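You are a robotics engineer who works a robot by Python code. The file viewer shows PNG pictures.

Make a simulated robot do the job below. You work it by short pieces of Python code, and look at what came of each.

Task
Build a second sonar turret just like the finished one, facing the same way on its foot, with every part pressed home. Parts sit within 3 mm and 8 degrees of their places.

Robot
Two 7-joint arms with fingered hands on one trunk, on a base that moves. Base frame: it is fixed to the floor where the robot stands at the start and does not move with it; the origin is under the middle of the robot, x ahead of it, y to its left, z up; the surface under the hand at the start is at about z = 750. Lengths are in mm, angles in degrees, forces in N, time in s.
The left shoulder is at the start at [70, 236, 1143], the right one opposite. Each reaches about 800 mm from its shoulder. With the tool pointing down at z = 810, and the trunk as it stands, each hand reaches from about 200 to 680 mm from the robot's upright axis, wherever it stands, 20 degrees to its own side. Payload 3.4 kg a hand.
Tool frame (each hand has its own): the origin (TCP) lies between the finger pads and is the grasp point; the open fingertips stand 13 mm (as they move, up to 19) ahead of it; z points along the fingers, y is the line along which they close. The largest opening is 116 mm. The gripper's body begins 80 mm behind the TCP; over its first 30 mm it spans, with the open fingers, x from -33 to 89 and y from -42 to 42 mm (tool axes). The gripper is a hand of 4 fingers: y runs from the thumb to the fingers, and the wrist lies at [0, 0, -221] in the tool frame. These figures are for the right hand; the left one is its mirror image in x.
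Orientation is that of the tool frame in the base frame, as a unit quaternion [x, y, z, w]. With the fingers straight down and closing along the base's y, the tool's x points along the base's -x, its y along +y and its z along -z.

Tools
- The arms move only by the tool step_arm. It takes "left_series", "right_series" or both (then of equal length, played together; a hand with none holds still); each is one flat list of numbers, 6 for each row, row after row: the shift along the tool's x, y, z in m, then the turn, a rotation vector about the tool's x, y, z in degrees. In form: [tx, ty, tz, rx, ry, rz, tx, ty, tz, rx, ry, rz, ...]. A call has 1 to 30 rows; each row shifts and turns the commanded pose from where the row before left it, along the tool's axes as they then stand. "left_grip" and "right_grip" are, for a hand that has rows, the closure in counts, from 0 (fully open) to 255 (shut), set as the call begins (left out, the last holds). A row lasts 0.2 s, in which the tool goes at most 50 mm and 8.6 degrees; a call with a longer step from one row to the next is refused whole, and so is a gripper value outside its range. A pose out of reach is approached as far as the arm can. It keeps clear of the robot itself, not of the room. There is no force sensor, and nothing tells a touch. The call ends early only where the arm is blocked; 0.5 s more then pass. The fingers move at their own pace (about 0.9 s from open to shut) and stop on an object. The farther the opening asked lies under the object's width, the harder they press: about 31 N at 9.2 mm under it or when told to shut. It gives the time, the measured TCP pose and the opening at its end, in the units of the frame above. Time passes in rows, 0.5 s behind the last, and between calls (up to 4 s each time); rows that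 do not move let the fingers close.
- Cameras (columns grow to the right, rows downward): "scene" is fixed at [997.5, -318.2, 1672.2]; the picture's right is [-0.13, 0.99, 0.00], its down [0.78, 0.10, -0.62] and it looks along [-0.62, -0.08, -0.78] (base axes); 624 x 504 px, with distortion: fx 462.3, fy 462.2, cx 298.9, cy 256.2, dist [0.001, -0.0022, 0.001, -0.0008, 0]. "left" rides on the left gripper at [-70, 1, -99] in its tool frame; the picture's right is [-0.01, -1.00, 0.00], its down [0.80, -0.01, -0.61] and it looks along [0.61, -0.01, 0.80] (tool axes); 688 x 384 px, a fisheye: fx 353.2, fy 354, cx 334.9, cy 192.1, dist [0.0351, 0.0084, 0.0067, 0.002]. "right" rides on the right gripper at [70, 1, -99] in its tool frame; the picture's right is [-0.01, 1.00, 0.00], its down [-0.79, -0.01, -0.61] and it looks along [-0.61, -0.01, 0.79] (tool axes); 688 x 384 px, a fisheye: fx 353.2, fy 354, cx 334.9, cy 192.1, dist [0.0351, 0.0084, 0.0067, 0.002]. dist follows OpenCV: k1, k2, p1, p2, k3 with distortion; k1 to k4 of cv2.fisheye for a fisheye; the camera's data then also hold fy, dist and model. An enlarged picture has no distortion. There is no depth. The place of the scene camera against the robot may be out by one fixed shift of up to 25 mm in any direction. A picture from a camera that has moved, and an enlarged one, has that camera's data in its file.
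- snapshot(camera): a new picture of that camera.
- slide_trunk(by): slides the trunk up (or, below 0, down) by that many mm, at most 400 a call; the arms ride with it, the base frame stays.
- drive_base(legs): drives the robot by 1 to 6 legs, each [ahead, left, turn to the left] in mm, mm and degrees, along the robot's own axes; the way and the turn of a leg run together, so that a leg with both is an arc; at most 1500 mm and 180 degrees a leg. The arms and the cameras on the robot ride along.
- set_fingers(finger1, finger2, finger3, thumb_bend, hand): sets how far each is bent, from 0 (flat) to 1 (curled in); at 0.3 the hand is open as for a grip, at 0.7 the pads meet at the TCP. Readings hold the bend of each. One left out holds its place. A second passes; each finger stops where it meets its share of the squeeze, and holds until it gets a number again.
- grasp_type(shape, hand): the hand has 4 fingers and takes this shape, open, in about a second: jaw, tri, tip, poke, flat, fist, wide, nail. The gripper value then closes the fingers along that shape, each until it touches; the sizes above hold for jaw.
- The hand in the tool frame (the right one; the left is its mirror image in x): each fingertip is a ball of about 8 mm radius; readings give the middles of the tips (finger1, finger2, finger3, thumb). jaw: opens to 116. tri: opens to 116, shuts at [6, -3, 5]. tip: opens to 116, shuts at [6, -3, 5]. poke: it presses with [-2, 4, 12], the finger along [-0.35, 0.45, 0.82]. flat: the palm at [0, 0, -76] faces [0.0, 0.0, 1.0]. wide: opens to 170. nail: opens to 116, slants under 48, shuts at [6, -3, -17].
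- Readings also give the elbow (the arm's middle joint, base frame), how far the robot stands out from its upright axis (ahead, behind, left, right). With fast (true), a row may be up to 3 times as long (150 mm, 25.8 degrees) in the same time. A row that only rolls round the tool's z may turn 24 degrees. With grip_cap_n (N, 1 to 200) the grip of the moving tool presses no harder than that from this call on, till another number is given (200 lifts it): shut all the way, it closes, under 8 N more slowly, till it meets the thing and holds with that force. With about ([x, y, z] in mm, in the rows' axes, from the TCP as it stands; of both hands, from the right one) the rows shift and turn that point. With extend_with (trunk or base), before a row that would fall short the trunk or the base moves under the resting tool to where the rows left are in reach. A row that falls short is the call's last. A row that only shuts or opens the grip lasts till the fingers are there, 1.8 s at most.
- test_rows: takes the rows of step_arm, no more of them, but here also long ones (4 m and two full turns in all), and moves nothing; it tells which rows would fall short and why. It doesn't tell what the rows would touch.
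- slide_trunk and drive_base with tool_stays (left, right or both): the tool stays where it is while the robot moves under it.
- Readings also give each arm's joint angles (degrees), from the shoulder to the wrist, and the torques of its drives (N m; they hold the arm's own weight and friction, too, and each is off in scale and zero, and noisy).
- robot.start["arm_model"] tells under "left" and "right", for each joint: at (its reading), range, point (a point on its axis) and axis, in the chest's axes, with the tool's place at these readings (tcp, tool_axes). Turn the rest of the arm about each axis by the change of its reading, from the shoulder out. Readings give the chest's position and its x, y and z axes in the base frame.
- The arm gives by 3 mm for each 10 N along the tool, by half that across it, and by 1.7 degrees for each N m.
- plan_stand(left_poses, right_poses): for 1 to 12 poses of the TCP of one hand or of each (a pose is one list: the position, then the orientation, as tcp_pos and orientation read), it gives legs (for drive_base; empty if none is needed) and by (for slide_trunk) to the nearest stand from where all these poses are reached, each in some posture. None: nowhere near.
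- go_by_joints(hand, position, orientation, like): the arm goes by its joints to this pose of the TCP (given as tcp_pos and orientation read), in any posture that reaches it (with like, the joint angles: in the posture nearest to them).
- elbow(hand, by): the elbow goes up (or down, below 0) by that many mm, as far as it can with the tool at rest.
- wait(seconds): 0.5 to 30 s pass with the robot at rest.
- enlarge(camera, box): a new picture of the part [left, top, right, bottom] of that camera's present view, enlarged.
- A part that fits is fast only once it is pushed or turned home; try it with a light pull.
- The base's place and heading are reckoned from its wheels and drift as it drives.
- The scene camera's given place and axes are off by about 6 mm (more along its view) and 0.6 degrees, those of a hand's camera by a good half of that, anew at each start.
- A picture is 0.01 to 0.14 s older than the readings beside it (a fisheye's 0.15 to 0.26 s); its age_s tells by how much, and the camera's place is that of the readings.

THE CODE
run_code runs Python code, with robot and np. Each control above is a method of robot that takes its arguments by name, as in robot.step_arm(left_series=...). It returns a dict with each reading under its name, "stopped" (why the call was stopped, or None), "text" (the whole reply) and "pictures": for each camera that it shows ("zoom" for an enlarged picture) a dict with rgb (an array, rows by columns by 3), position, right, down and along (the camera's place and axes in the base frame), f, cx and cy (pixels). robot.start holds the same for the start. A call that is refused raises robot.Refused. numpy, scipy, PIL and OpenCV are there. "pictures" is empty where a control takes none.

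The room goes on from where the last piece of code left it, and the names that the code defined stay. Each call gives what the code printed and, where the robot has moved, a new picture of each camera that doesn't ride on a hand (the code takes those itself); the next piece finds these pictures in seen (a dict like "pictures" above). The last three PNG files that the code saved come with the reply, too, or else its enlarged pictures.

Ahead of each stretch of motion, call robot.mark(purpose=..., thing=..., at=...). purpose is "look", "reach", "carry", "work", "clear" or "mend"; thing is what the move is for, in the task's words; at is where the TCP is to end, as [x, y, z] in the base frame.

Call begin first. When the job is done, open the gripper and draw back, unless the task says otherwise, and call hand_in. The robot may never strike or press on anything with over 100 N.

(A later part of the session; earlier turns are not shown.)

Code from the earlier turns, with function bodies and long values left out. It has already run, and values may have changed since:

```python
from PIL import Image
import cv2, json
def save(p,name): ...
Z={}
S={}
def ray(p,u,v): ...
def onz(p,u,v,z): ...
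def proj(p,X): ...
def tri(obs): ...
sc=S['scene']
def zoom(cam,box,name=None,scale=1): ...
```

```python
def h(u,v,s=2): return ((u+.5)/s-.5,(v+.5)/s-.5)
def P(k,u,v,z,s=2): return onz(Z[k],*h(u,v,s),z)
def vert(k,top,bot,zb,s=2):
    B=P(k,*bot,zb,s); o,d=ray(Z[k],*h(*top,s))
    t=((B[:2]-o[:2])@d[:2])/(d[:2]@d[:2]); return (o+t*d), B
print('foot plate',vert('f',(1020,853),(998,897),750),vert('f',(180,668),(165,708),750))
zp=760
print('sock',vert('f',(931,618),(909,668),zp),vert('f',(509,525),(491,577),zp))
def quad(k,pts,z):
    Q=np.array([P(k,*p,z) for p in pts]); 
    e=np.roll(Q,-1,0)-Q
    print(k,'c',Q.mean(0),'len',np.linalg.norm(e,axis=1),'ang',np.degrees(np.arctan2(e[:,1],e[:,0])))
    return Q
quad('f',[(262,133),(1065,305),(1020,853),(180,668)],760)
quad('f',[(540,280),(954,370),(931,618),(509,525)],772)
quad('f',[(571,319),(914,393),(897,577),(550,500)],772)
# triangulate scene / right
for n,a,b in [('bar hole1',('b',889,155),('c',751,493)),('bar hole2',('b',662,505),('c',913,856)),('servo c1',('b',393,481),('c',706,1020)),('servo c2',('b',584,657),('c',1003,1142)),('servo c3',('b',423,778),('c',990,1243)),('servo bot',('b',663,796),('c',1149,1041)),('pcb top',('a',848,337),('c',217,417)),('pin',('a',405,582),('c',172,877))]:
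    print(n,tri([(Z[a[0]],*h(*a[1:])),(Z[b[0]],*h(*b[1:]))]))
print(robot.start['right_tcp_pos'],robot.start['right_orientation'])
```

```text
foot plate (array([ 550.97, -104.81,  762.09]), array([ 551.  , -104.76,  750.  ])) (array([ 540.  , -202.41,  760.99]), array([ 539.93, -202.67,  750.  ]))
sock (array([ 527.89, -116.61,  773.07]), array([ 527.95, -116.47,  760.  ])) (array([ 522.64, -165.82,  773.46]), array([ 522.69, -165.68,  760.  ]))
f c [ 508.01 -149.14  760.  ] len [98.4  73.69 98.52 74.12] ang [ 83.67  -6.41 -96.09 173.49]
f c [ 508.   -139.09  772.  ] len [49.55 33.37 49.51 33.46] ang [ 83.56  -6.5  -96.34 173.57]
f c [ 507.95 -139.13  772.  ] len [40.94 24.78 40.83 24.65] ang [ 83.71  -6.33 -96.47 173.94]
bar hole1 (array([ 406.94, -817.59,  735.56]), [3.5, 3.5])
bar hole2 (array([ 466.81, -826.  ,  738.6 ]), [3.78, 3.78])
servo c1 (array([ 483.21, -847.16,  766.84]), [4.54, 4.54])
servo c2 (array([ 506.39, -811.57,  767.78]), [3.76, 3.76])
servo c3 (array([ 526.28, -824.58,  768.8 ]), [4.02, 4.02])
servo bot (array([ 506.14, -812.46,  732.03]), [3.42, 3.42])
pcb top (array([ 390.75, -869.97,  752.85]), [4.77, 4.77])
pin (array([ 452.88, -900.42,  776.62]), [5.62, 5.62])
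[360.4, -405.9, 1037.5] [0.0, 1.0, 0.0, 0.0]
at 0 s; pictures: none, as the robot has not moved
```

```python
Z['hr']=zoom('scene',[240,165,340,235],'hr',2)
Z['hl']=zoom('scene',[438,225,546,295],'hl',2)
from scipy.spatial.transform import Rotation as Ro
from scipy.optimize import least_squares
st=robot.start
for s,k in (('right','hr'),('left','hl')):
    R=Ro.from_quat(st[s+'_orientation']); T=R.apply(np.array(st[s+'_fingertips']))+np.array(st[s+'_tcp_pos'])
    print(T, proj(Z[k],T)*2+.5)
print(tri([(Z['fl'],*h(115,515)),(Z['fr'],*h(1133,560))]))
```

```text
[[ 340.6 -339.7 1032.5]
 [ 379.3 -340.1 1032.1]
 [ 379.3 -471.4 1032.4]
 [ 341.8 -471.5 1033.1]] [[1156.54  479.18]
 [1131.48  657.16]
 [ 287.97  574.05]
 [ 329.8   403.8 ]]
[[456.66  34.14 997.86]
 [418.76  34.16 997.74]
 [418.72 -97.74 998.14]
 [455.92 -97.86 997.96]] [[1094.51  693.7 ]
 [1052.18  504.58]
 [ 215.24  417.53]
 [ 232.24  599.4 ]]
(array([468.32, -83.88, 760.45]), [0.92, 0.92])
at 0 s; pictures: hr.png, hl.png
```

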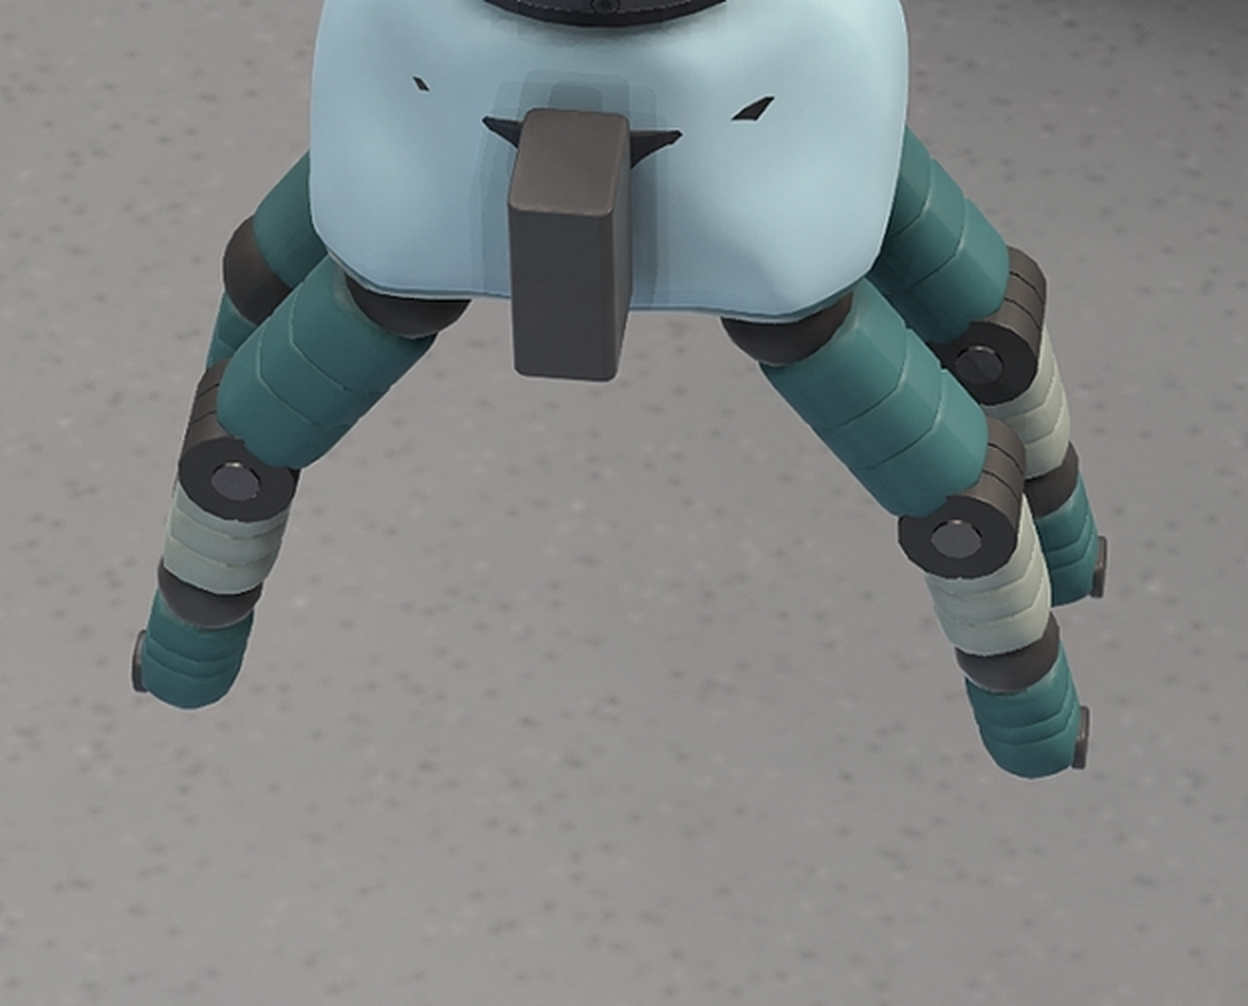

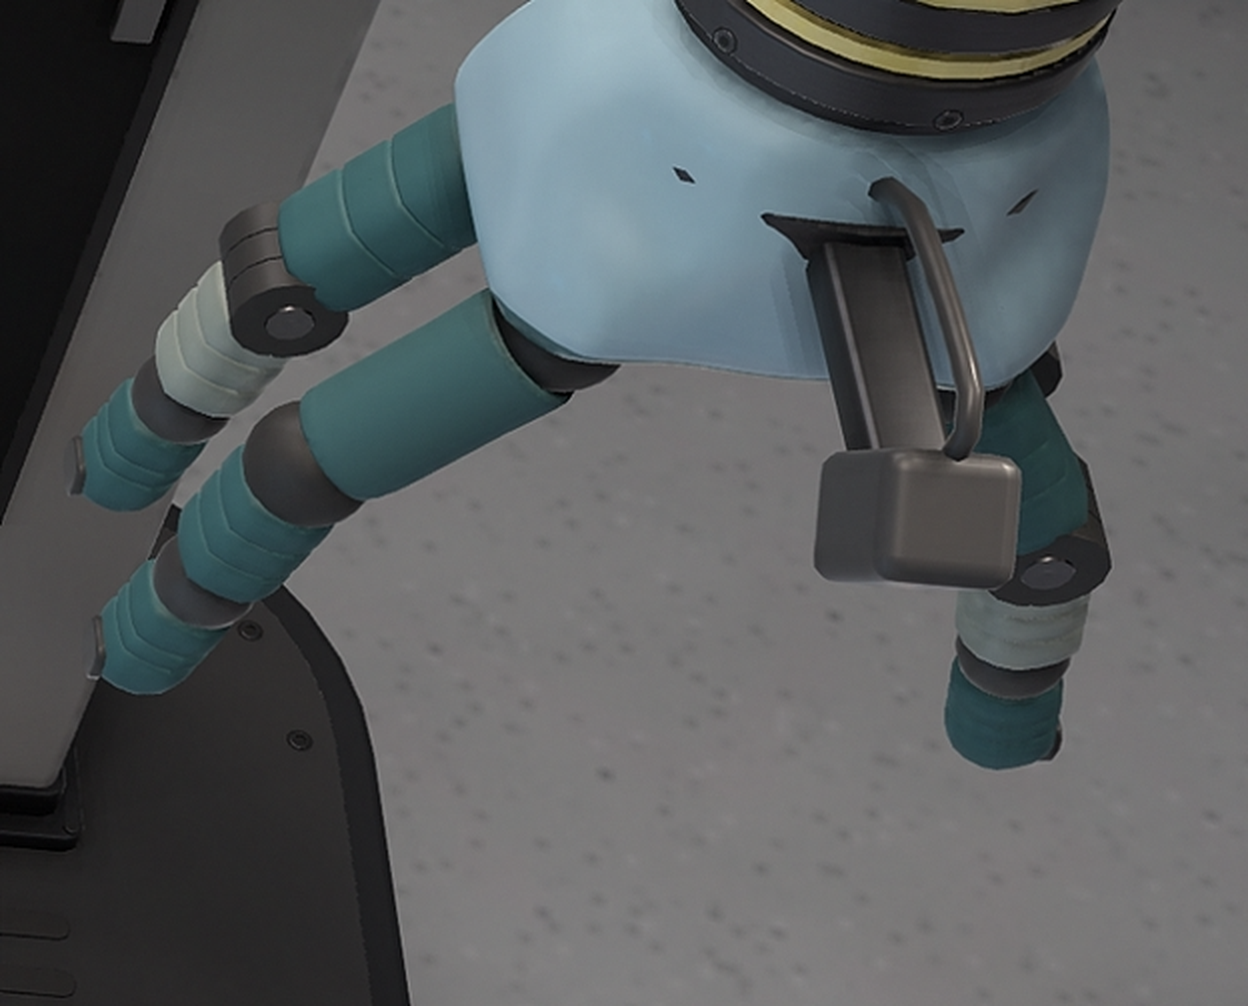

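```python
def adj(p,x):
    q=dict(p); R=Ro.from_rotvec(np.radians(x[3:6]))
    q['position']=np.array(p['position'])+x[:3]
    for k in ('right','down','along'): q[k]=R.apply(np.array(p[k]))
    return q
TR=Ro.from_quat(st['right_orientation']).apply(np.array(st['right_fingertips']))+np.array(st['right_tcp_pos'])
TL=Ro.from_quat(st['left_orientation']).apply(np.array(st['left_fingertips']))+np.array(st['left_tcp_pos'])
known=[('hr',1031,726,TR[1]),('hr',192,660,TR[2]),('hr',1057,560,TR[0]),('hl',1000,715,TL[0]),('hl',130,460,TL[2]),('hl',148,643,TL[3])]
pairs=[[('b',889,155),('c',751,493)],[('b',662,505),('c',913,856)],[('b',393,481),('c',706,1020)],[('b',584,657),('c',1003,1142)],[('b',423,778),('c',990,1243)],[('b',663,796),('c',1149,1041)],[('a',848,337),('c',217,417)],[('a',405,582),('c',172,877)],
 [('f',1065,305),('fl',115,515),('fr',1133,560)],[('f',262,133),('fl',1075,674)],[('f',180,668),('fr',173,962)],[('f',571,319),('fl',849,328)],[('f',914,393),('fl',409,252)]]
grp=lambda k:{'c':1,'fr':1,'fl':2}.get(k,0)
def res(x):
    r=[]
    C=lambda k:adj(Z[k],x[6*grp(k):6*grp(k)+6])
    for k,u,v,X in known:
        o,d=ray(C(k),*h(u,v)); r+=list(np.cross(d,X-o)/1.2)
    for ob in pairs:
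        O=[(C(k),*h(u,v)) for k,u,v in ob]; X,_=tri(O)
        for p,u,v in O:
            o,d=ray(p,u,v); r+=list(np.cross(d,X-o)/0.3)
    r+=list(x[:3]/15)+list(x[3:6]/0.5)+list(x[6:9]/2)+list(x[9:12]/0.4)+list(x[12:15]/2)+list(x[15:18]/0.4)
    return np.array(r)
f=least_squares(res,np.zeros(18)); xs=f.x; print(xs.reshape(3,6),np.abs(f.fun).max())
for ob in pairs: print(tri([(adj(Z[k],xs[6*grp(k):6*grp(k)+6]),*h(u,v)) for k,u,v in ob]))
Z0=dict(Z)
for k in Z: Z[k]=adj(Z0[k],xs[6*grp(k):6*grp(k)+6])
```

```text
[[-7.18  8.05  7.69 -0.43  0.1  -0.99]
 [ 0.57 -0.38 -0.43  0.02  0.18  0.15]
 [-0.16 -0.58 -0.36 -0.02 -0.05  0.01]] 1.9803932101948098
(array([ 399.56, -796.75,  759.19]), [0.06, 0.06])
(array([ 457.06, -807.14,  759.69]), [0.03, 0.03])
(array([ 472.78, -828.33,  786.26]), [0.1, 0.1])
(array([ 495.29, -794.45,  786.28]), [0.02, 0.02])
(array([ 514.6 , -807.78,  786.66]), [0.0, 0.0])
(array([ 495.19, -795.32,  751.86]), [0.02, 0.02])
(array([ 383.85, -847.1 ,  776.22]), [0.09, 0.09])
(array([ 443.35, -879.24,  796.7 ]), [0.03, 0.03])
(array([467.65, -84.17, 759.59]), [0.08, 0.06, 0.03])
(array([ 454.73, -182.46,  759.98]), [0.08, 0.08])
(array([ 528.71, -192.07,  759.55]), [0.05, 0.05])
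(array([ 484.61, -147.18,  774.15]), [0.04, 0.04])
(array([ 489.9 , -106.28,  773.86]), [0.12, 0.12])
at 0 s; pictures: none, as the robot has not moved
```

```python
print('FOOT')
quad('f',[(262,133),(1065,305),(1020,853),(180,668)],760)
quad('f',[(540,280),(954,370),(931,618),(509,525)],774)
quad('f',[(571,319),(914,393),(897,577),(550,500)],774)
print(vert('f',(931,618),(909,668),760),vert('f',(914,393),(893,444),760), vert('f',(1020,853),(998,897),750))
print('SERVO'); Q=quad('b',[(393,481),(584,657),(423,778),(231,603)],786.4)
print('shaft',tri([(Z['b'],*h(337,545)),(Z['c'],*h(730,1133))]), P('b',354,574,788))
print('BAR'); quad('b',[(863,116),(952,140),(690,553),(596,523)],759.5)
print(vert('b',(690,553),(710,585),752))
print('knob',tri([(Z['b'],*h(790,222)),(Z['c'],*h(737,600))]),tri([(Z['b'],*h(682,380)),(Z['c'],*h(812,768))]))
quad('b',[(788,220),(856,237),(754,402),(679,383)],763.5)
print('BOARD',P('a',627,161,776.2),P('a',622,168,776.2),P('a',848,337,776.2),P('a',841,344,776.2))
print('pins',P('a',150,364,796.7),P('a',405,582,796.7))
print('brk plate corner',tri([(Z['a'],*h(549,694)),(Z['c'],*h(413,757))]),tri([(Z['a'],*h(560,710)),(Z['c'],*h(431,749))]),tri([(Z['a'],*h(456,770)),(Z['c'],*h(417,835))]))
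print('post top',tri([(Z['a'],*h(468,593)),(Z['c'],*h(232,839))]),tri([(Z['a'],*h(392,650)),(Z['c'],*h(241,902))]),tri([(Z['a'],*h(427,555)),(Z['c'],*h(152,808))]))
print('MODEL')
for z in (826,830,834):
    quad('m',[(857,181),(997,242),(892,913),(750,850)],z); print(P('m',919,256,z),P('m',828,830,z))
print('foot',P('m',320,158,760),P('m',1006,452,760),P('m',145,1003,760),P('m',938,1003,760))
print('sock',P('m',524,327,774),P('m',436,780,774))
print('servo',P('m',628,338,794.5),P('m',566,700,794.5))
```

```text
FOOT
f c [ 498.31 -138.14  760.  ] len [99.09 74.28 99.21 74.77] ang [ 82.42  -7.41 -97.3  172.5 ]
f c [ 499.58 -128.3   774.  ] len [49.79 33.57 49.74 33.67] ang [ 82.32  -7.5  -97.57 172.58]
f c [ 499.53 -128.34  774.  ] len [41.14 24.93 41.02 24.81] ang [ 82.46  -7.33 -97.7  172.94]
(array([ 519.11, -105.65,  773.21]), array([ 519.13, -105.61,  760.  ])) (array([ 489.39, -106.18,  773.09]), array([ 489.42, -106.11,  760.  ])) (array([542.65, -94.29, 762.22]), array([542.63, -94.33, 750.  ]))
SERVO
b c [ 493.87 -818.02  786.4 ] len [40.56 23.42 40.12 23.95] ang [  56.41  -35.35 -122.82  145.75]
shaft (array([ 487.99, -826.47,  795.49]), [0.17, 0.17]) [ 487.76 -826.87  788.  ]
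BAR
b c [ 428.65 -801.77  759.5 ] len [13.6  68.37 14.23 67.89] ang [  79.45  -10.04 -102.45  169.43]
(array([ 463.97, -800.66,  759.98]), array([ 463.87, -800.54,  752.  ]))
knob (array([ 414.1 , -804.27,  763.46]), [0.24, 0.24]) (array([ 440.37, -809.34,  763.92]), [0.17, 0.17])
b c [ 428.24 -801.77  763.5 ] len [10.15 27.2  11.05 27.23] ang [ 80.7   -9.2  -99.23 168.91]
BOARD [ 357.24 -890.15  776.2 ] [ 358.54 -890.38  776.2 ] [ 383.76 -847.2   776.2 ] [ 385.04 -847.73  776.2 ]
pins [ 412.58 -928.6   796.7 ] [ 443.37 -879.21  796.7 ]
brk plate corner (array([ 438.47, -873.27,  762.81]), [0.46, 0.46]) (array([ 438.54, -873.14,  759.46]), [0.11, 0.11]) (array([ 451.52, -881.51,  762.83]), [0.02, 0.02])
post top (array([ 440.18, -874.16,  790.42]), [0.1, 0.1]) (array([ 450.25, -880.6 ,  790.48]), [0.09, 0.09]) (array([ 435.1 , -881.88,  790.75]), [0.02, 0.02])
MODEL
m c [750.54  22.14 826.  ] len [14.16 69.31 13.68 69.53] ang [  71.28  -18.09 -107.81  162.31]
[722.12  31.23 826.  ] [778.74  12.94 826.  ]
m c [751.66  20.58 830.  ] len [14.09 68.98 13.61 69.2 ] ang [  71.28  -18.09 -107.81  162.31]
[723.38  29.63 830.  ] [779.73  11.43 830.  ]
m c [752.78  19.02 834.  ] len [14.02 68.66 13.55 68.88] ang [  71.28  -18.09 -107.81  162.31]
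[724.63  28.03 834.  ] [780.72   9.91 834.  ]
foot [698.34  -7.51 760.  ] [721.32  63.59 760.  ] [787.74 -36.53 760.  ] [778.11  46.71 760.  ]
sock [718.3    7.85 774.  ] [765.67  -7.76 774.  ]
servo [724.32  11.53 794.5 ] [761.44  -0.16 794.5 ]
at 0 s; pictures: none, as the robot has not moved
```

```python
sc=adj(S['scene'],xs[:6]); lc=S['left']; rc=S['right']
print('button',tri([(sc,451,333),(lc,*h(549,212))]))
for z in (120,180,230):
    print(z,[onz(lc,*h(*p),z)[:2] for p in [(640,118),(560,120),(720,120),(510,160),(780,160),(485,220),(803,220)]])
E1=P('fl',0,712,750);E2=P('fl',1375,1138,750);E3=onz(sc,0,197,750);E4=onz(sc,624,406,750)
print(E1,E2,E3,E4)
t=(E4-E3)/np.linalg.norm(E4-E3); n=np.array([t[1],-t[0],0]); print(t,n,n@E1,n@E2,n@E3,np.degrees(np.arctan2(n[1],n[0])))
print('handle',tri([(lc,*h(1050,163)),(rc,*h(815,38))]),tri([(lc,*h(1150,204)),(rc,*h(643,-10))]))
def qpsi(psi):
    a=np.radians(psi); x=np.array([np.cos(a),np.sin(a),0]); z=np.array([0,0,-1.]); 
    return Ro.from_matrix(np.stack([x,np.cross(z,x),z],1))
poses=[[494,-818,780]+list(qpsi(237).as_quat()),[428,-904,785]+list(qpsi(238).as_quat()),[371,-869,770]+list(qpsi(238).as_quat()),[428,-802,765]+list(qpsi(170).as_quat()),[499,-132,790]+list(qpsi(262.4).as_quat()),[499,-138,880]+list(qpsi(262.4).as_quat())]
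r=robot.plan_stand(right_poses=poses); print(r['text'])
Z['u']=zoom('right',[560,60,688,190],'u',1)
Z['u2']=zoom('right',[280,0,440,80],'u2',1)
```

```text
button (array([119.33, 128.1 , 212.83]), [4.2, 4.2])
120 [array([226.59,   9.36]), array([225.11, 122.89]), array([ 225.05, -103.25]), array([166.47, 200.69]), array([ 167.43, -193.01]), array([ 70.6 , 249.76]), array([  72.58, -236.31])]
180 [array([243.76,   6.8 ]), array([242.37, 113.39]), array([242.31, -98.92]), array([187.31, 186.45]), array([ 188.21, -183.21]), array([ 97.3 , 232.51]), array([  99.16, -223.86])]
230 [array([258.07,   4.67]), array([256.76, 105.48]), array([256.7 , -95.32]), array([204.68, 174.57]), array([ 205.53, -175.03]), array([119.55, 218.14]), array([ 121.31, -213.48])]
[448.56 -75.67 750.  ] [ 406.8  -235.17  750.  ] [  130.98 -1285.34   750.  ] [567.4  300.56 750.  ]
[0.27 0.96 0.  ] [ 0.96 -0.27  0.  ] 452.56288741679305 454.6137626663837 467.31929752268775 -15.386312245776114
handle (array([ 367.28, -307.2 ,  649.76]), [4.08, 4.08]) (array([ 338.1 , -422.32,  631.81]), [4.14, 4.14])
legs: [[225.0, -225.0, 0.0]]
by: -100.0
at 0 s; pictures: scene, u.png, u2.png
```

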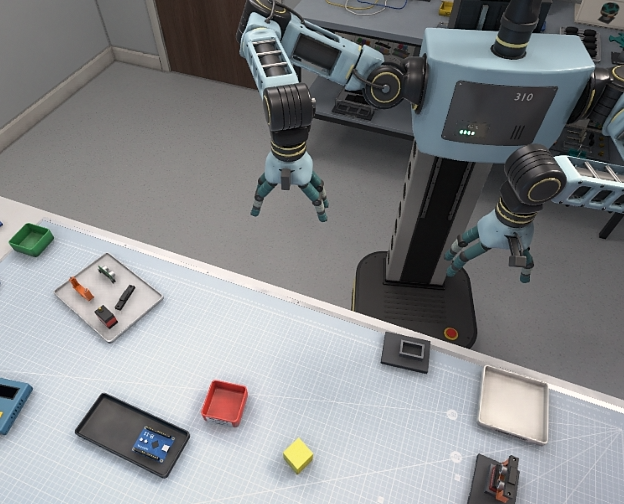

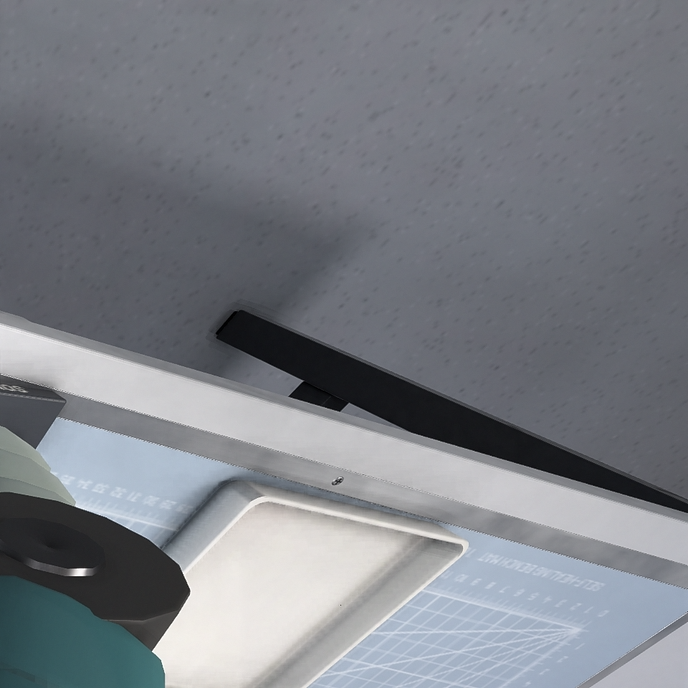

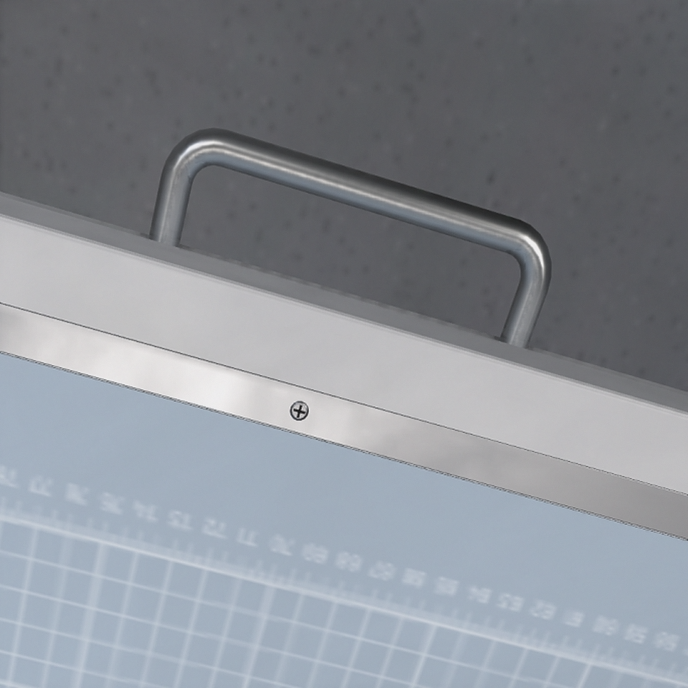

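```python
robot.mark(purpose='reach',thing='servo',at=[494,-818,778])
r=robot.drive_base(legs=[[150,-235,0]])
print(r['text']); last=r
```

```text
time: 2.4
left_tcp_pos: [586.5, -276.0, 1002.0]
left_orientation: [0.002, 1.0, 0.002, -0.002]
left_opening: 116.1
left_shape: jaw
left_bend: [0.3, 0.3, 0.3, 0.3]
left_fingertips: [[-19.2, 66.0, 5.0], [18.7, 66.1, 5.2], [19.0, -65.8, 4.8], [-18.2, -66.0, 4.9]]
left_joint angles: [88.4, 8.5, -73.9, 86.6, -92.6, 105.8, -12.4]
left_joint torques: [13.34, -0.42, 4.31, 0.76, 0.16, 0.07, 0.09]
left_elbow: [496.8, 7.4, 1144.2]
right_tcp_pos: [508.5, -650.1, 1037.0]
right_orientation: [0.001, 1.0, 0.002, -0.002]
right_opening: 116.0
right_shape: jaw
right_bend: [0.3, 0.3, 0.3, 0.3]
right_fingertips: [[19.8, 66.2, 5.0], [-18.9, 65.8, 5.4], [-18.9, -65.5, 5.1], [18.6, -65.6, 4.4]]
right_joint angles: [18.1, 112.0, -8.0, 116.3, -66.3, 90.5, 111.4]
right_joint torques: [4.87, 9.09, 5.78, -1.89, 0.15, 0.15, -0.06]
right_elbow: [211.6, -731.9, 1247.2]
trunk travel left (down, up): [-650.0, 290.0]
robot x, y, heading: [149.7, -240.2, -0.1]
stands out: [534.0, 263.0, 310.0, 566.0]
chest position: [152.9, -244.2, 1143.8]
chest axes: [[1.0, -0.0033, -0.003], [0.0033, 1.0, 0.0028], [0.003, -0.0028, 1.0]]
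at 2 s; pictures: scene
```

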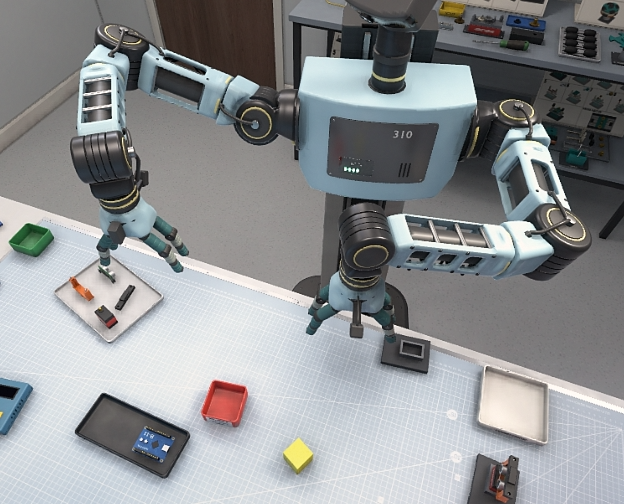

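```python
from scipy.spatial.transform import Slerp
def pose_of(r,s): return np.array(r[s+'_tcp_pos'],float),Ro.from_quat(r[s+'_orientation'])
CMD={s:pose_of(last,s) for s in ('left','right')}
def rows_from(start,poses):
    p,R=start; out=[]
    for q,Q in poses:
        out+=list(R.inv().apply(q-p)/1000)+list(np.degrees((R.inv()*Q).as_rotvec())); p,R=q,Q
    return [float(x) for x in out]
def path(start,way,n=None,vmax=40,wmax=7.0,blend=0.35,ease=True):
    # smooth path through way points (corners rounded), eased in time
    pts=[start]+[(np.array(p,float),R) for p,R in way]
    L=[max(np.linalg.norm(b[0]-a[0])/vmax,np.degrees((a[1].inv()*b[1]).magnitude())/wmax,1e-3) for a,b in zip(pts,pts[1:])]
    T=np.r_[0,np.cumsum(L)]; R0=pts[0][1]
    Pm=np.array([p for p,_ in pts]); sl=Slerp(T,Ro.concatenate([R for _,R in pts]))
    def lin(s): return np.array([np.interp(s,T,Pm[:,k]) for k in range(3)])
    def pos(s):
        for i in range(1,len(pts)-1):
            b=blend*min(L[i-1],L[i])
            if b>0 and abs(s-T[i])<b:
                u=(s-T[i]+b)/(2*b); return (1-u)**2*lin(T[i]-b)+2*u*(1-u)*Pm[i]+u*u*lin(T[i]+b)
        return lin(s)
    if n is None: n=max(1,int(np.ceil(T[-1]+(2 if ease and T[-1]>1 else 0))))
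    v=np.ones(n)
    if ease and n>=4: v[0]=v[-1]=0.35; v[1]=v[-2]=0.75
    ss=np.minimum(np.cumsum(v)/v.sum()*T[-1],T[-1])
    return [(pos(s),sl(s)) for s in ss]
LOG=[]
def brief(r,s='right'):
    p,R=pose_of(r,s); x=R.apply([1,0,0]); z=R.apply([0,0,1])
    print(s,'t',r['time'],'tcp',p,'cmd',CMD[s][0],'psi %.2f'%(np.degrees(np.arctan2(x[1],x[0]))%360),'z',np.round(z,3).tolist(),'open',r[s+'_opening'],'stopped',r['stopped'])
    print('  j',r[s+'_joint angles'],'tq',r[s+'_joint torques'],'tips',r[s+'_fingertips'])
def play(right=None,left=None,**kw):
    global last
    a=dict(kw)
    if right: a['right_series']=rows_from(CMD['right'],right)
    if left: a['left_series']=rows_from(CMD['left'],left)
    r=robot.step_arm(**a); last=r; LOG.append(r)
    if right: CMD['right']=right[-1]; brief(r,'right')
    if left: CMD['left']=left[-1]; brief(r,'left')
    if r['stopped']: print(r['text'])
    return r
def test(s,poses):
    r=robot.test_rows(**{s+'_series':rows_from(CMD[s],[(np.array(p,float),R) for p,R in poses])}); print(r['text'])
test('right',[([494,-818,880],qpsi(237)),([494,-818,775],qpsi(237)),([494,-818,880],qpsi(237)),([499,-128,880],qpsi(262.4)),([499,-128,780],qpsi(262.4)),([499,-128,900],qpsi(262.4)),([428,-904,880],qpsi(238)),([428,-904,765],qpsi(238)),([428,-802,880],qpsi(170)),([428,-802,765],qpsi(170))])
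# left hand out of the way, its camera facing the foot
def leftpose(az,d,elev,pitch,tgt=np.array([499,-135,805.])):
    a=np.radians(az); hdir=np.array([np.cos(a),np.sin(a),0])
    cam=tgt-hdir*d+np.array([0,0,d*np.tan(np.radians(elev))])
    R=qpsi(az)*Ro.from_euler('y',pitch,degrees=True)
    return cam-R.apply([-70,1,-99]),R
LP=leftpose(-112,280,23,27); print(LP[0],LP[1].apply([0,0,1]),LP[0]+LP[1].apply([0,0,-221]))
test('left',[([580,-100,1000],qpsi(215)),LP])
S1={c:robot.snapshot(camera=c)['pictures'][c] for c in ('left','right')}
for c in S1: save(S1[c],c+'1.png')
```

```text
every row is in reach
right fingertips at the last pose, as now bent (base frame): [[419.0, -732.0, 761.0], [457.0, -739.0, 761.0], [434.0, -869.0, 761.0], [396.0, -862.0, 761.0]]
[564.62  24.74 867.42] [-0.17 -0.42 -0.89] [ 602.2   117.76 1064.34]
every row is in reach
left fingertips at the last pose, as now bent (base frame): [[508.0, 65.0, 854.0], [495.0, 34.0, 872.0], [618.0, -15.0, 872.0], [630.0, 16.0, 855.0]]
at 2 s; pictures: scene, left1.png, right1.png
```

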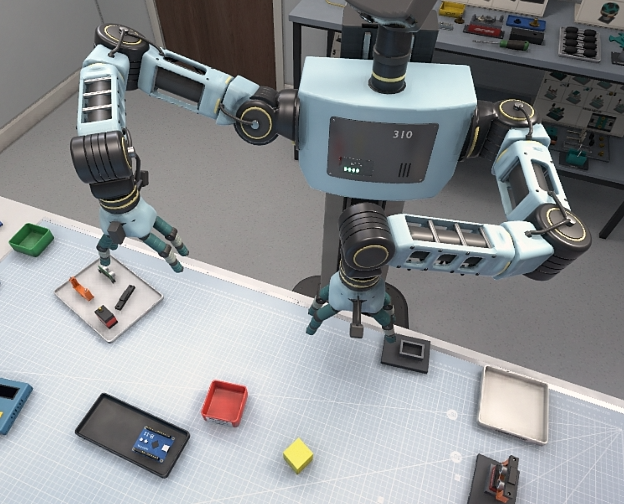

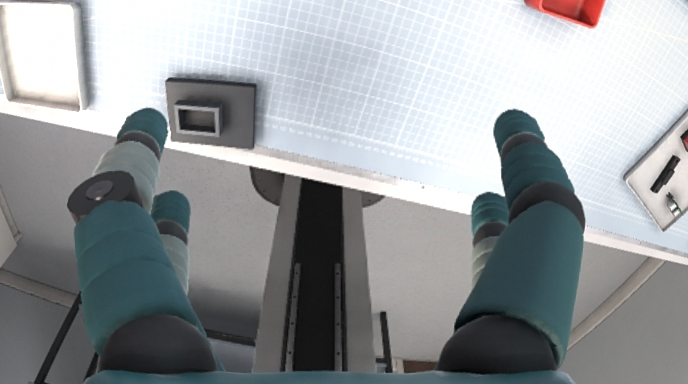

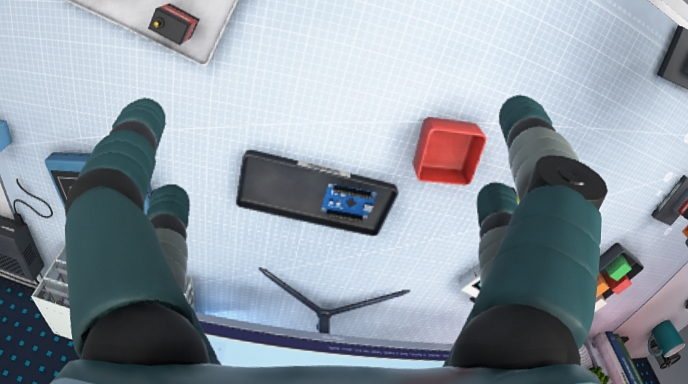

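```python
RD={}
def zoomr(k,cam,box,scale=2,show=True):
    Z[k]=zoom(cam,box,k if show else None,scale); 
    if cam!='scene': RD[k]=(cam,pose_of(last,cam))
    return Z[k]
zoomr('s1','right',[135,0,210,55]); zoomr('f1','left',[160,62,262,162])
r=robot.grasp_type(shape='tri',hand='right'); last=r; print(r['right_fingertips'],r['right_bend'],r['right_opening'])
n=13
pr=path(CMD['right'],[([494,-818,860],qpsi(237))],n=n)
pl=path(CMD['left'],[([570,-60,990],qpsi(228)*Ro.from_euler('y',15,degrees=True)),LP],n=n)
r=play(right=pr,left=pl,right_grip=120)
print(r['right_bend'])
S2={c:robot.snapshot(camera=c)['pictures'][c] for c in ('left','right')}
Image.fromarray(np.vstack([S2['left']['rgb'],S2['right']['rgb']])).resize((1376,1536),Image.LANCZOS).save('both.png')
```

```text
[[19.8, 66.2, 5.0], [-18.9, 65.8, 5.4], [-18.9, -65.5, 5.1], [18.6, -65.6, 4.4]] [0.3, 0.3, 0.3, 0.3] 116.0
right t 7.2 tcp [ 492.3 -817.2  859.3] cmd [ 494. -818.  860.] psi 236.72 z [-0.002, -0.001, -1.0] open 61.1 stopped None
  j [24.7, 104.4, -47.9, 93.1, -77.1, 67.3, 24.9] tq [4.46, 11.48, 5.5, -1.18, 0.11, 0.07, -0.11] tips [[18.7, 37.4, 5.0], [-19.0, 38.0, 4.8], [-18.8, -37.9, 5.3], [19.4, -38.0, 5.4]]
left t 7.2 tcp [563.   26.1 868.7] cmd [564.62  24.74 867.42] psi 247.85 z [-0.167, -0.427, -0.889] open 116.1 stopped None
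  j [68.1, 72.5, -77.9, 102.6, -70.9, 79.5, 3.6] tq [8.73, 1.57, 4.25, 0.96, 0.7, 0.04, 0.06] tips [[-19.2, 66.0, 5.0], [18.7, 66.1, 5.2], [19.0, -65.8, 4.8], [-18.2, -66.0, 4.9]]
[0.49, 0.49, 0.49, 0.49]
at 7 s; pictures: scene, s1.png, f1.png, both.png
```

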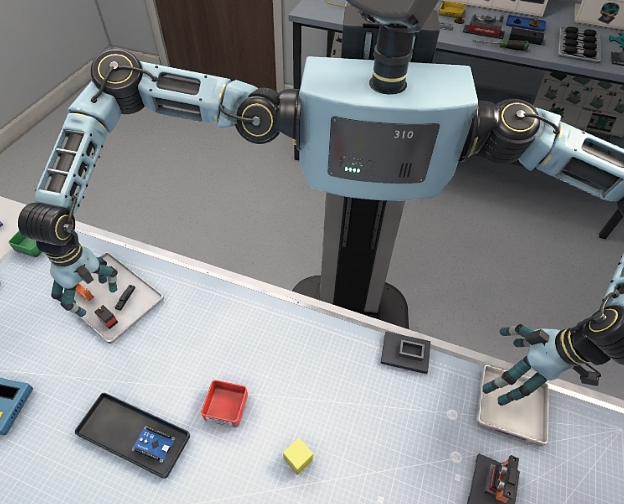

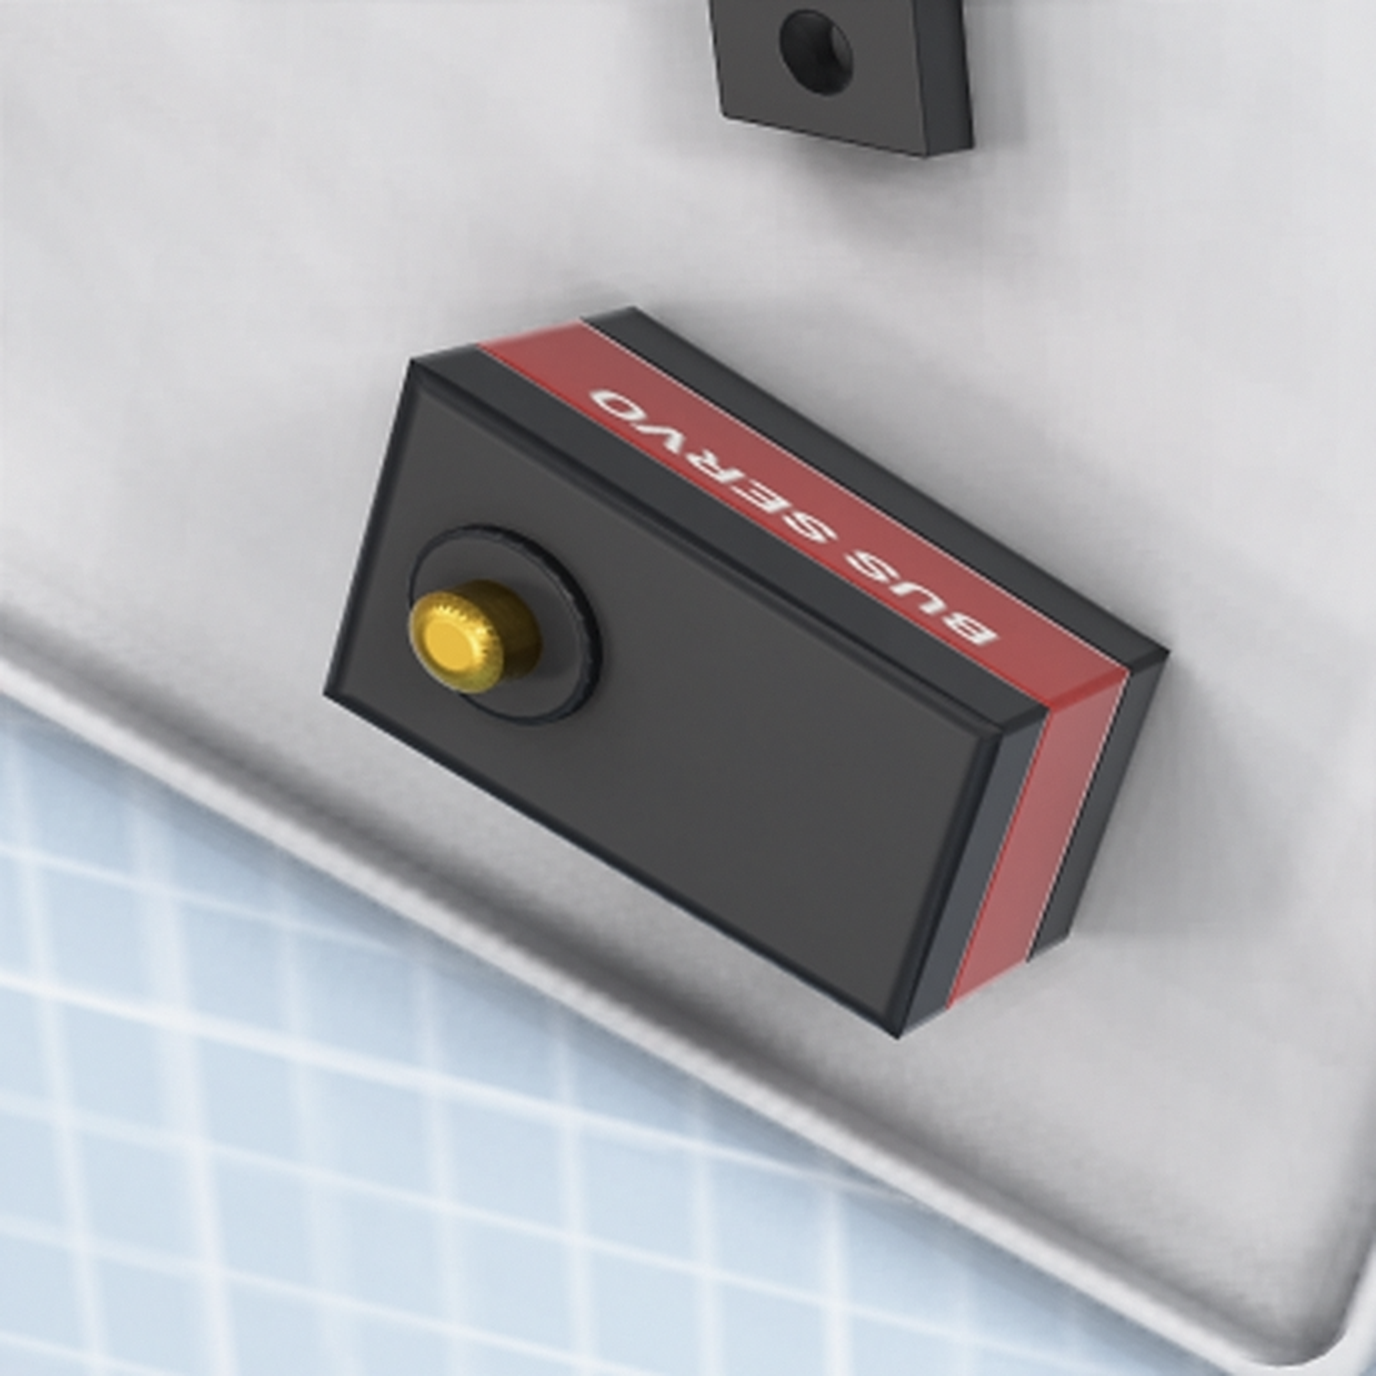

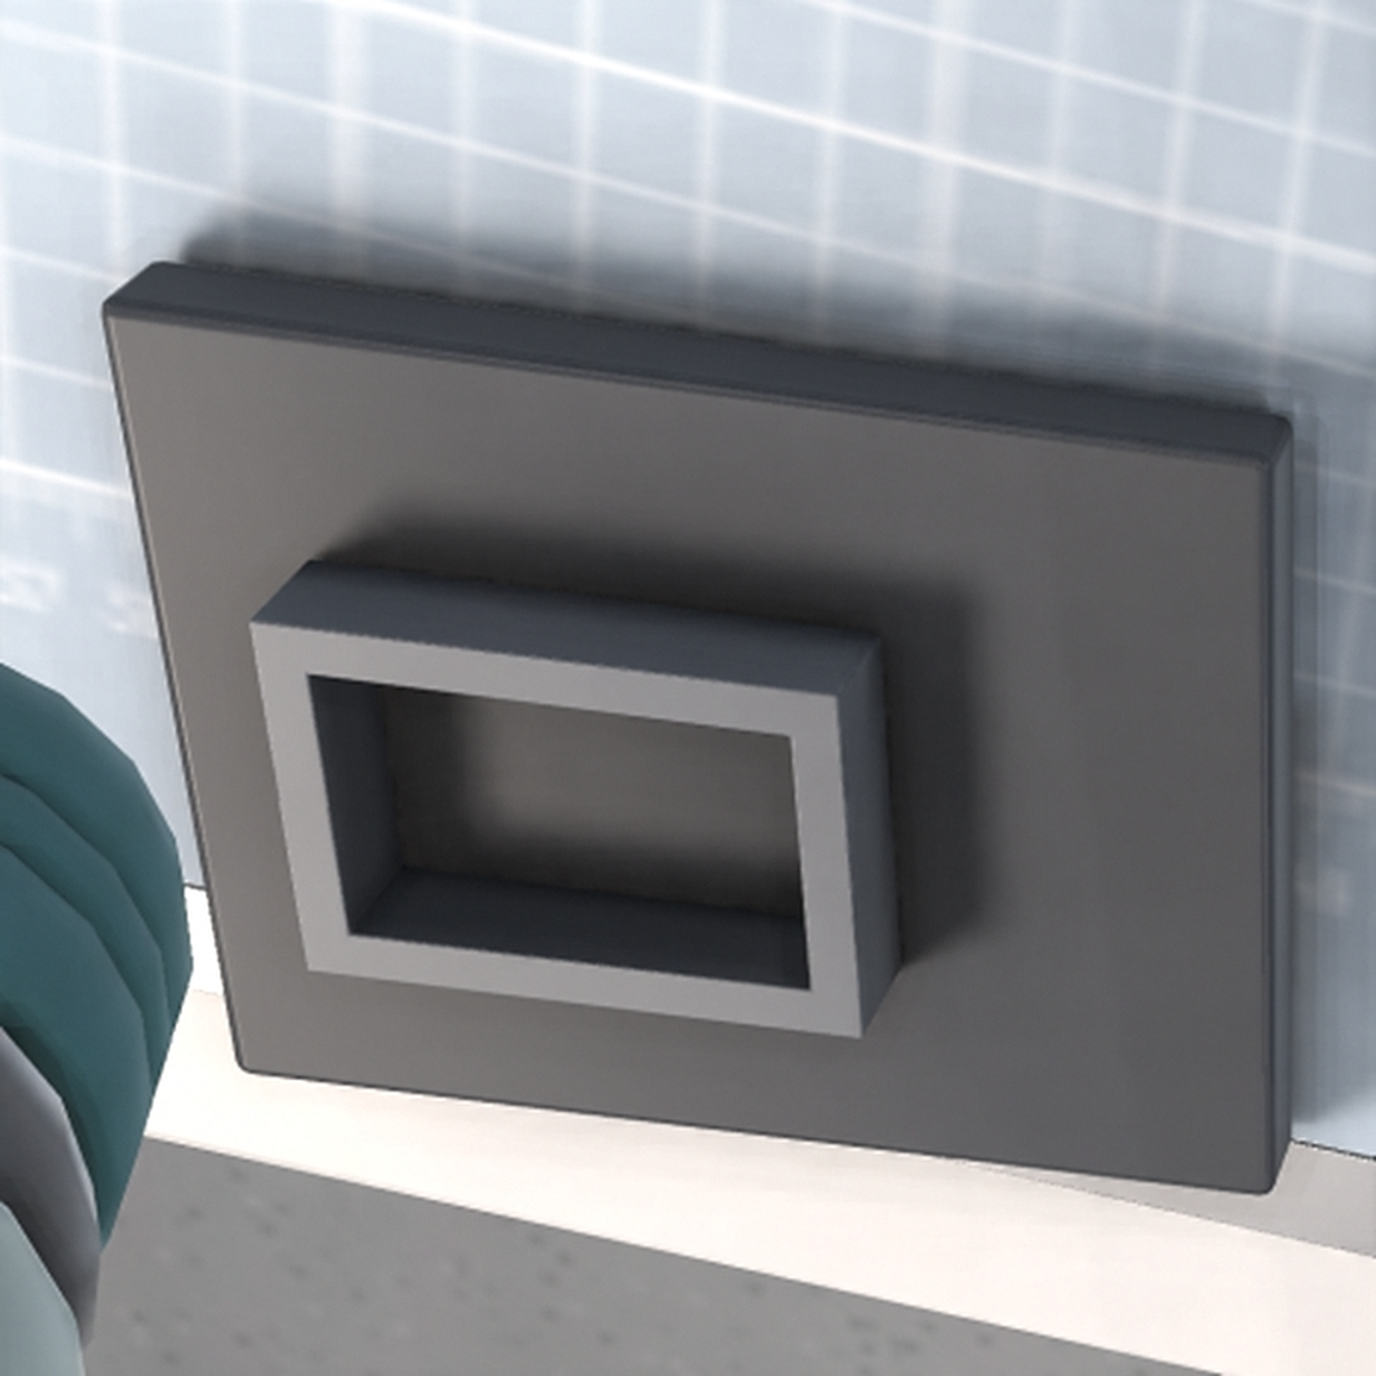

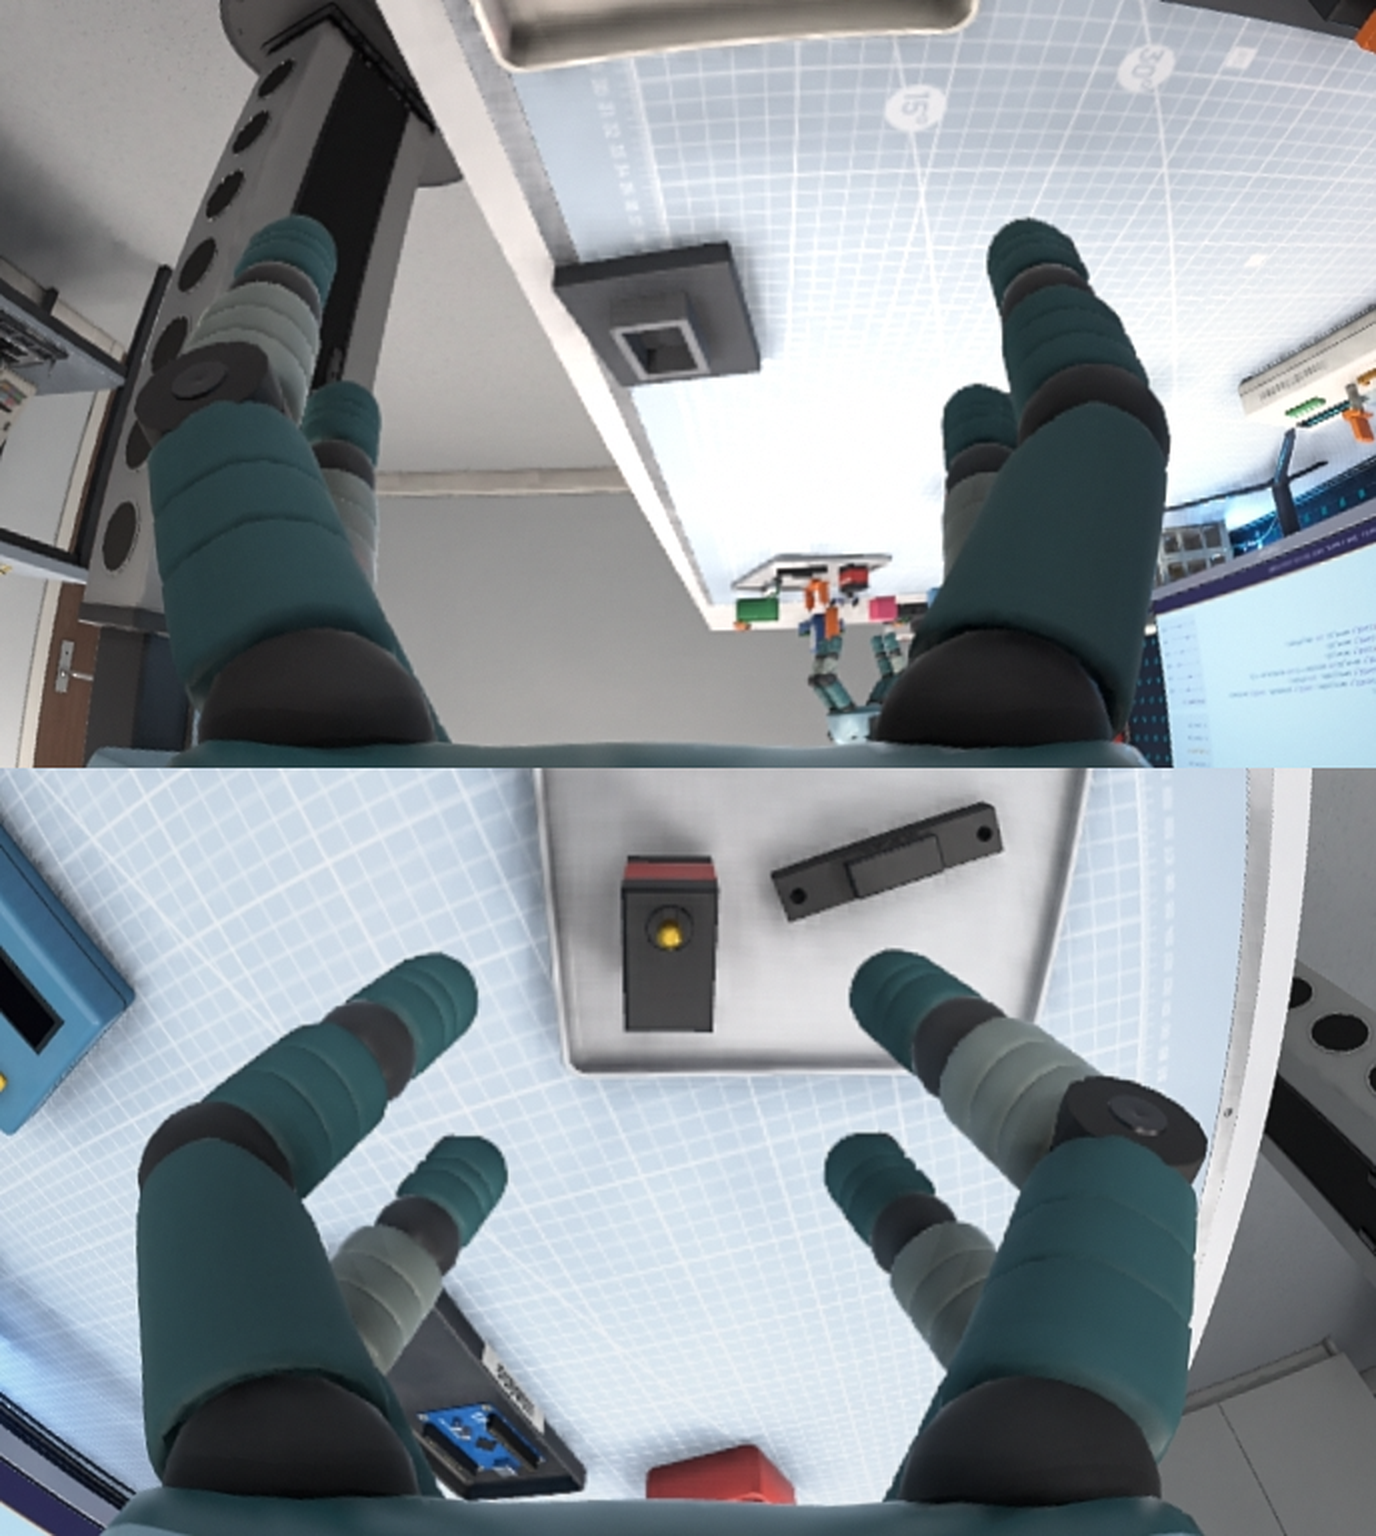

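```python
print(last['right_shape'])
def camrel(p,pose):
    t,R=pose; return R.inv().apply(p['position']-t),R.inv().apply(np.array([p['right'],p['down'],p['along']]))
np.set_printoptions(precision=4)
print(camrel(S['right'],pose_of(st,'right')));print(camrel(Z['s1'],RD['s1'][1]));print(camrel(S2['right'],pose_of(last,'right')))
np.set_printoptions(precision=2)
zoomr('s2','right',[285,35,385,140]); zoomr('g2','right',[185,60,480,260]); zoomr('f2','left',[268,105,388,205])
print({k:v for k,v in Z['s2'].items() if k!='rgb'})
```

```text
tri
(array([ 68.6,   0.7, -98.1]), array([[-0.0099,  1.    ,  0.0007],
       [-0.7958, -0.0075, -0.6054],
       [-0.6054, -0.0066,  0.7959]]))
(array([ 69.5973,   1.0566, -98.7187]), array([[-0.0121,  0.9999, -0.0006],
       [-0.7939, -0.0099, -0.608 ],
       [-0.608 , -0.007 ,  0.794 ]]))
(array([ 69.5127,   0.3943, -99.6775]), array([[-0.0103,  0.9999, -0.0002],
       [-0.7935, -0.0082, -0.6084],
       [-0.6084, -0.0061,  0.7936]]))
{'position': array([ 454. , -875. ,  959.1]), 'right': array([-0.83,  0.56,  0.  ]), 'down': array([0.44, 0.66, 0.61]), 'along': array([ 0.34,  0.5 , -0.79]), 'f': 2109.5, 'cx': 343.4, 'cy': 1000.8, 'age_s': 0.231}
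at 7 s; pictures: s2.png, g2.png, f2.png
```

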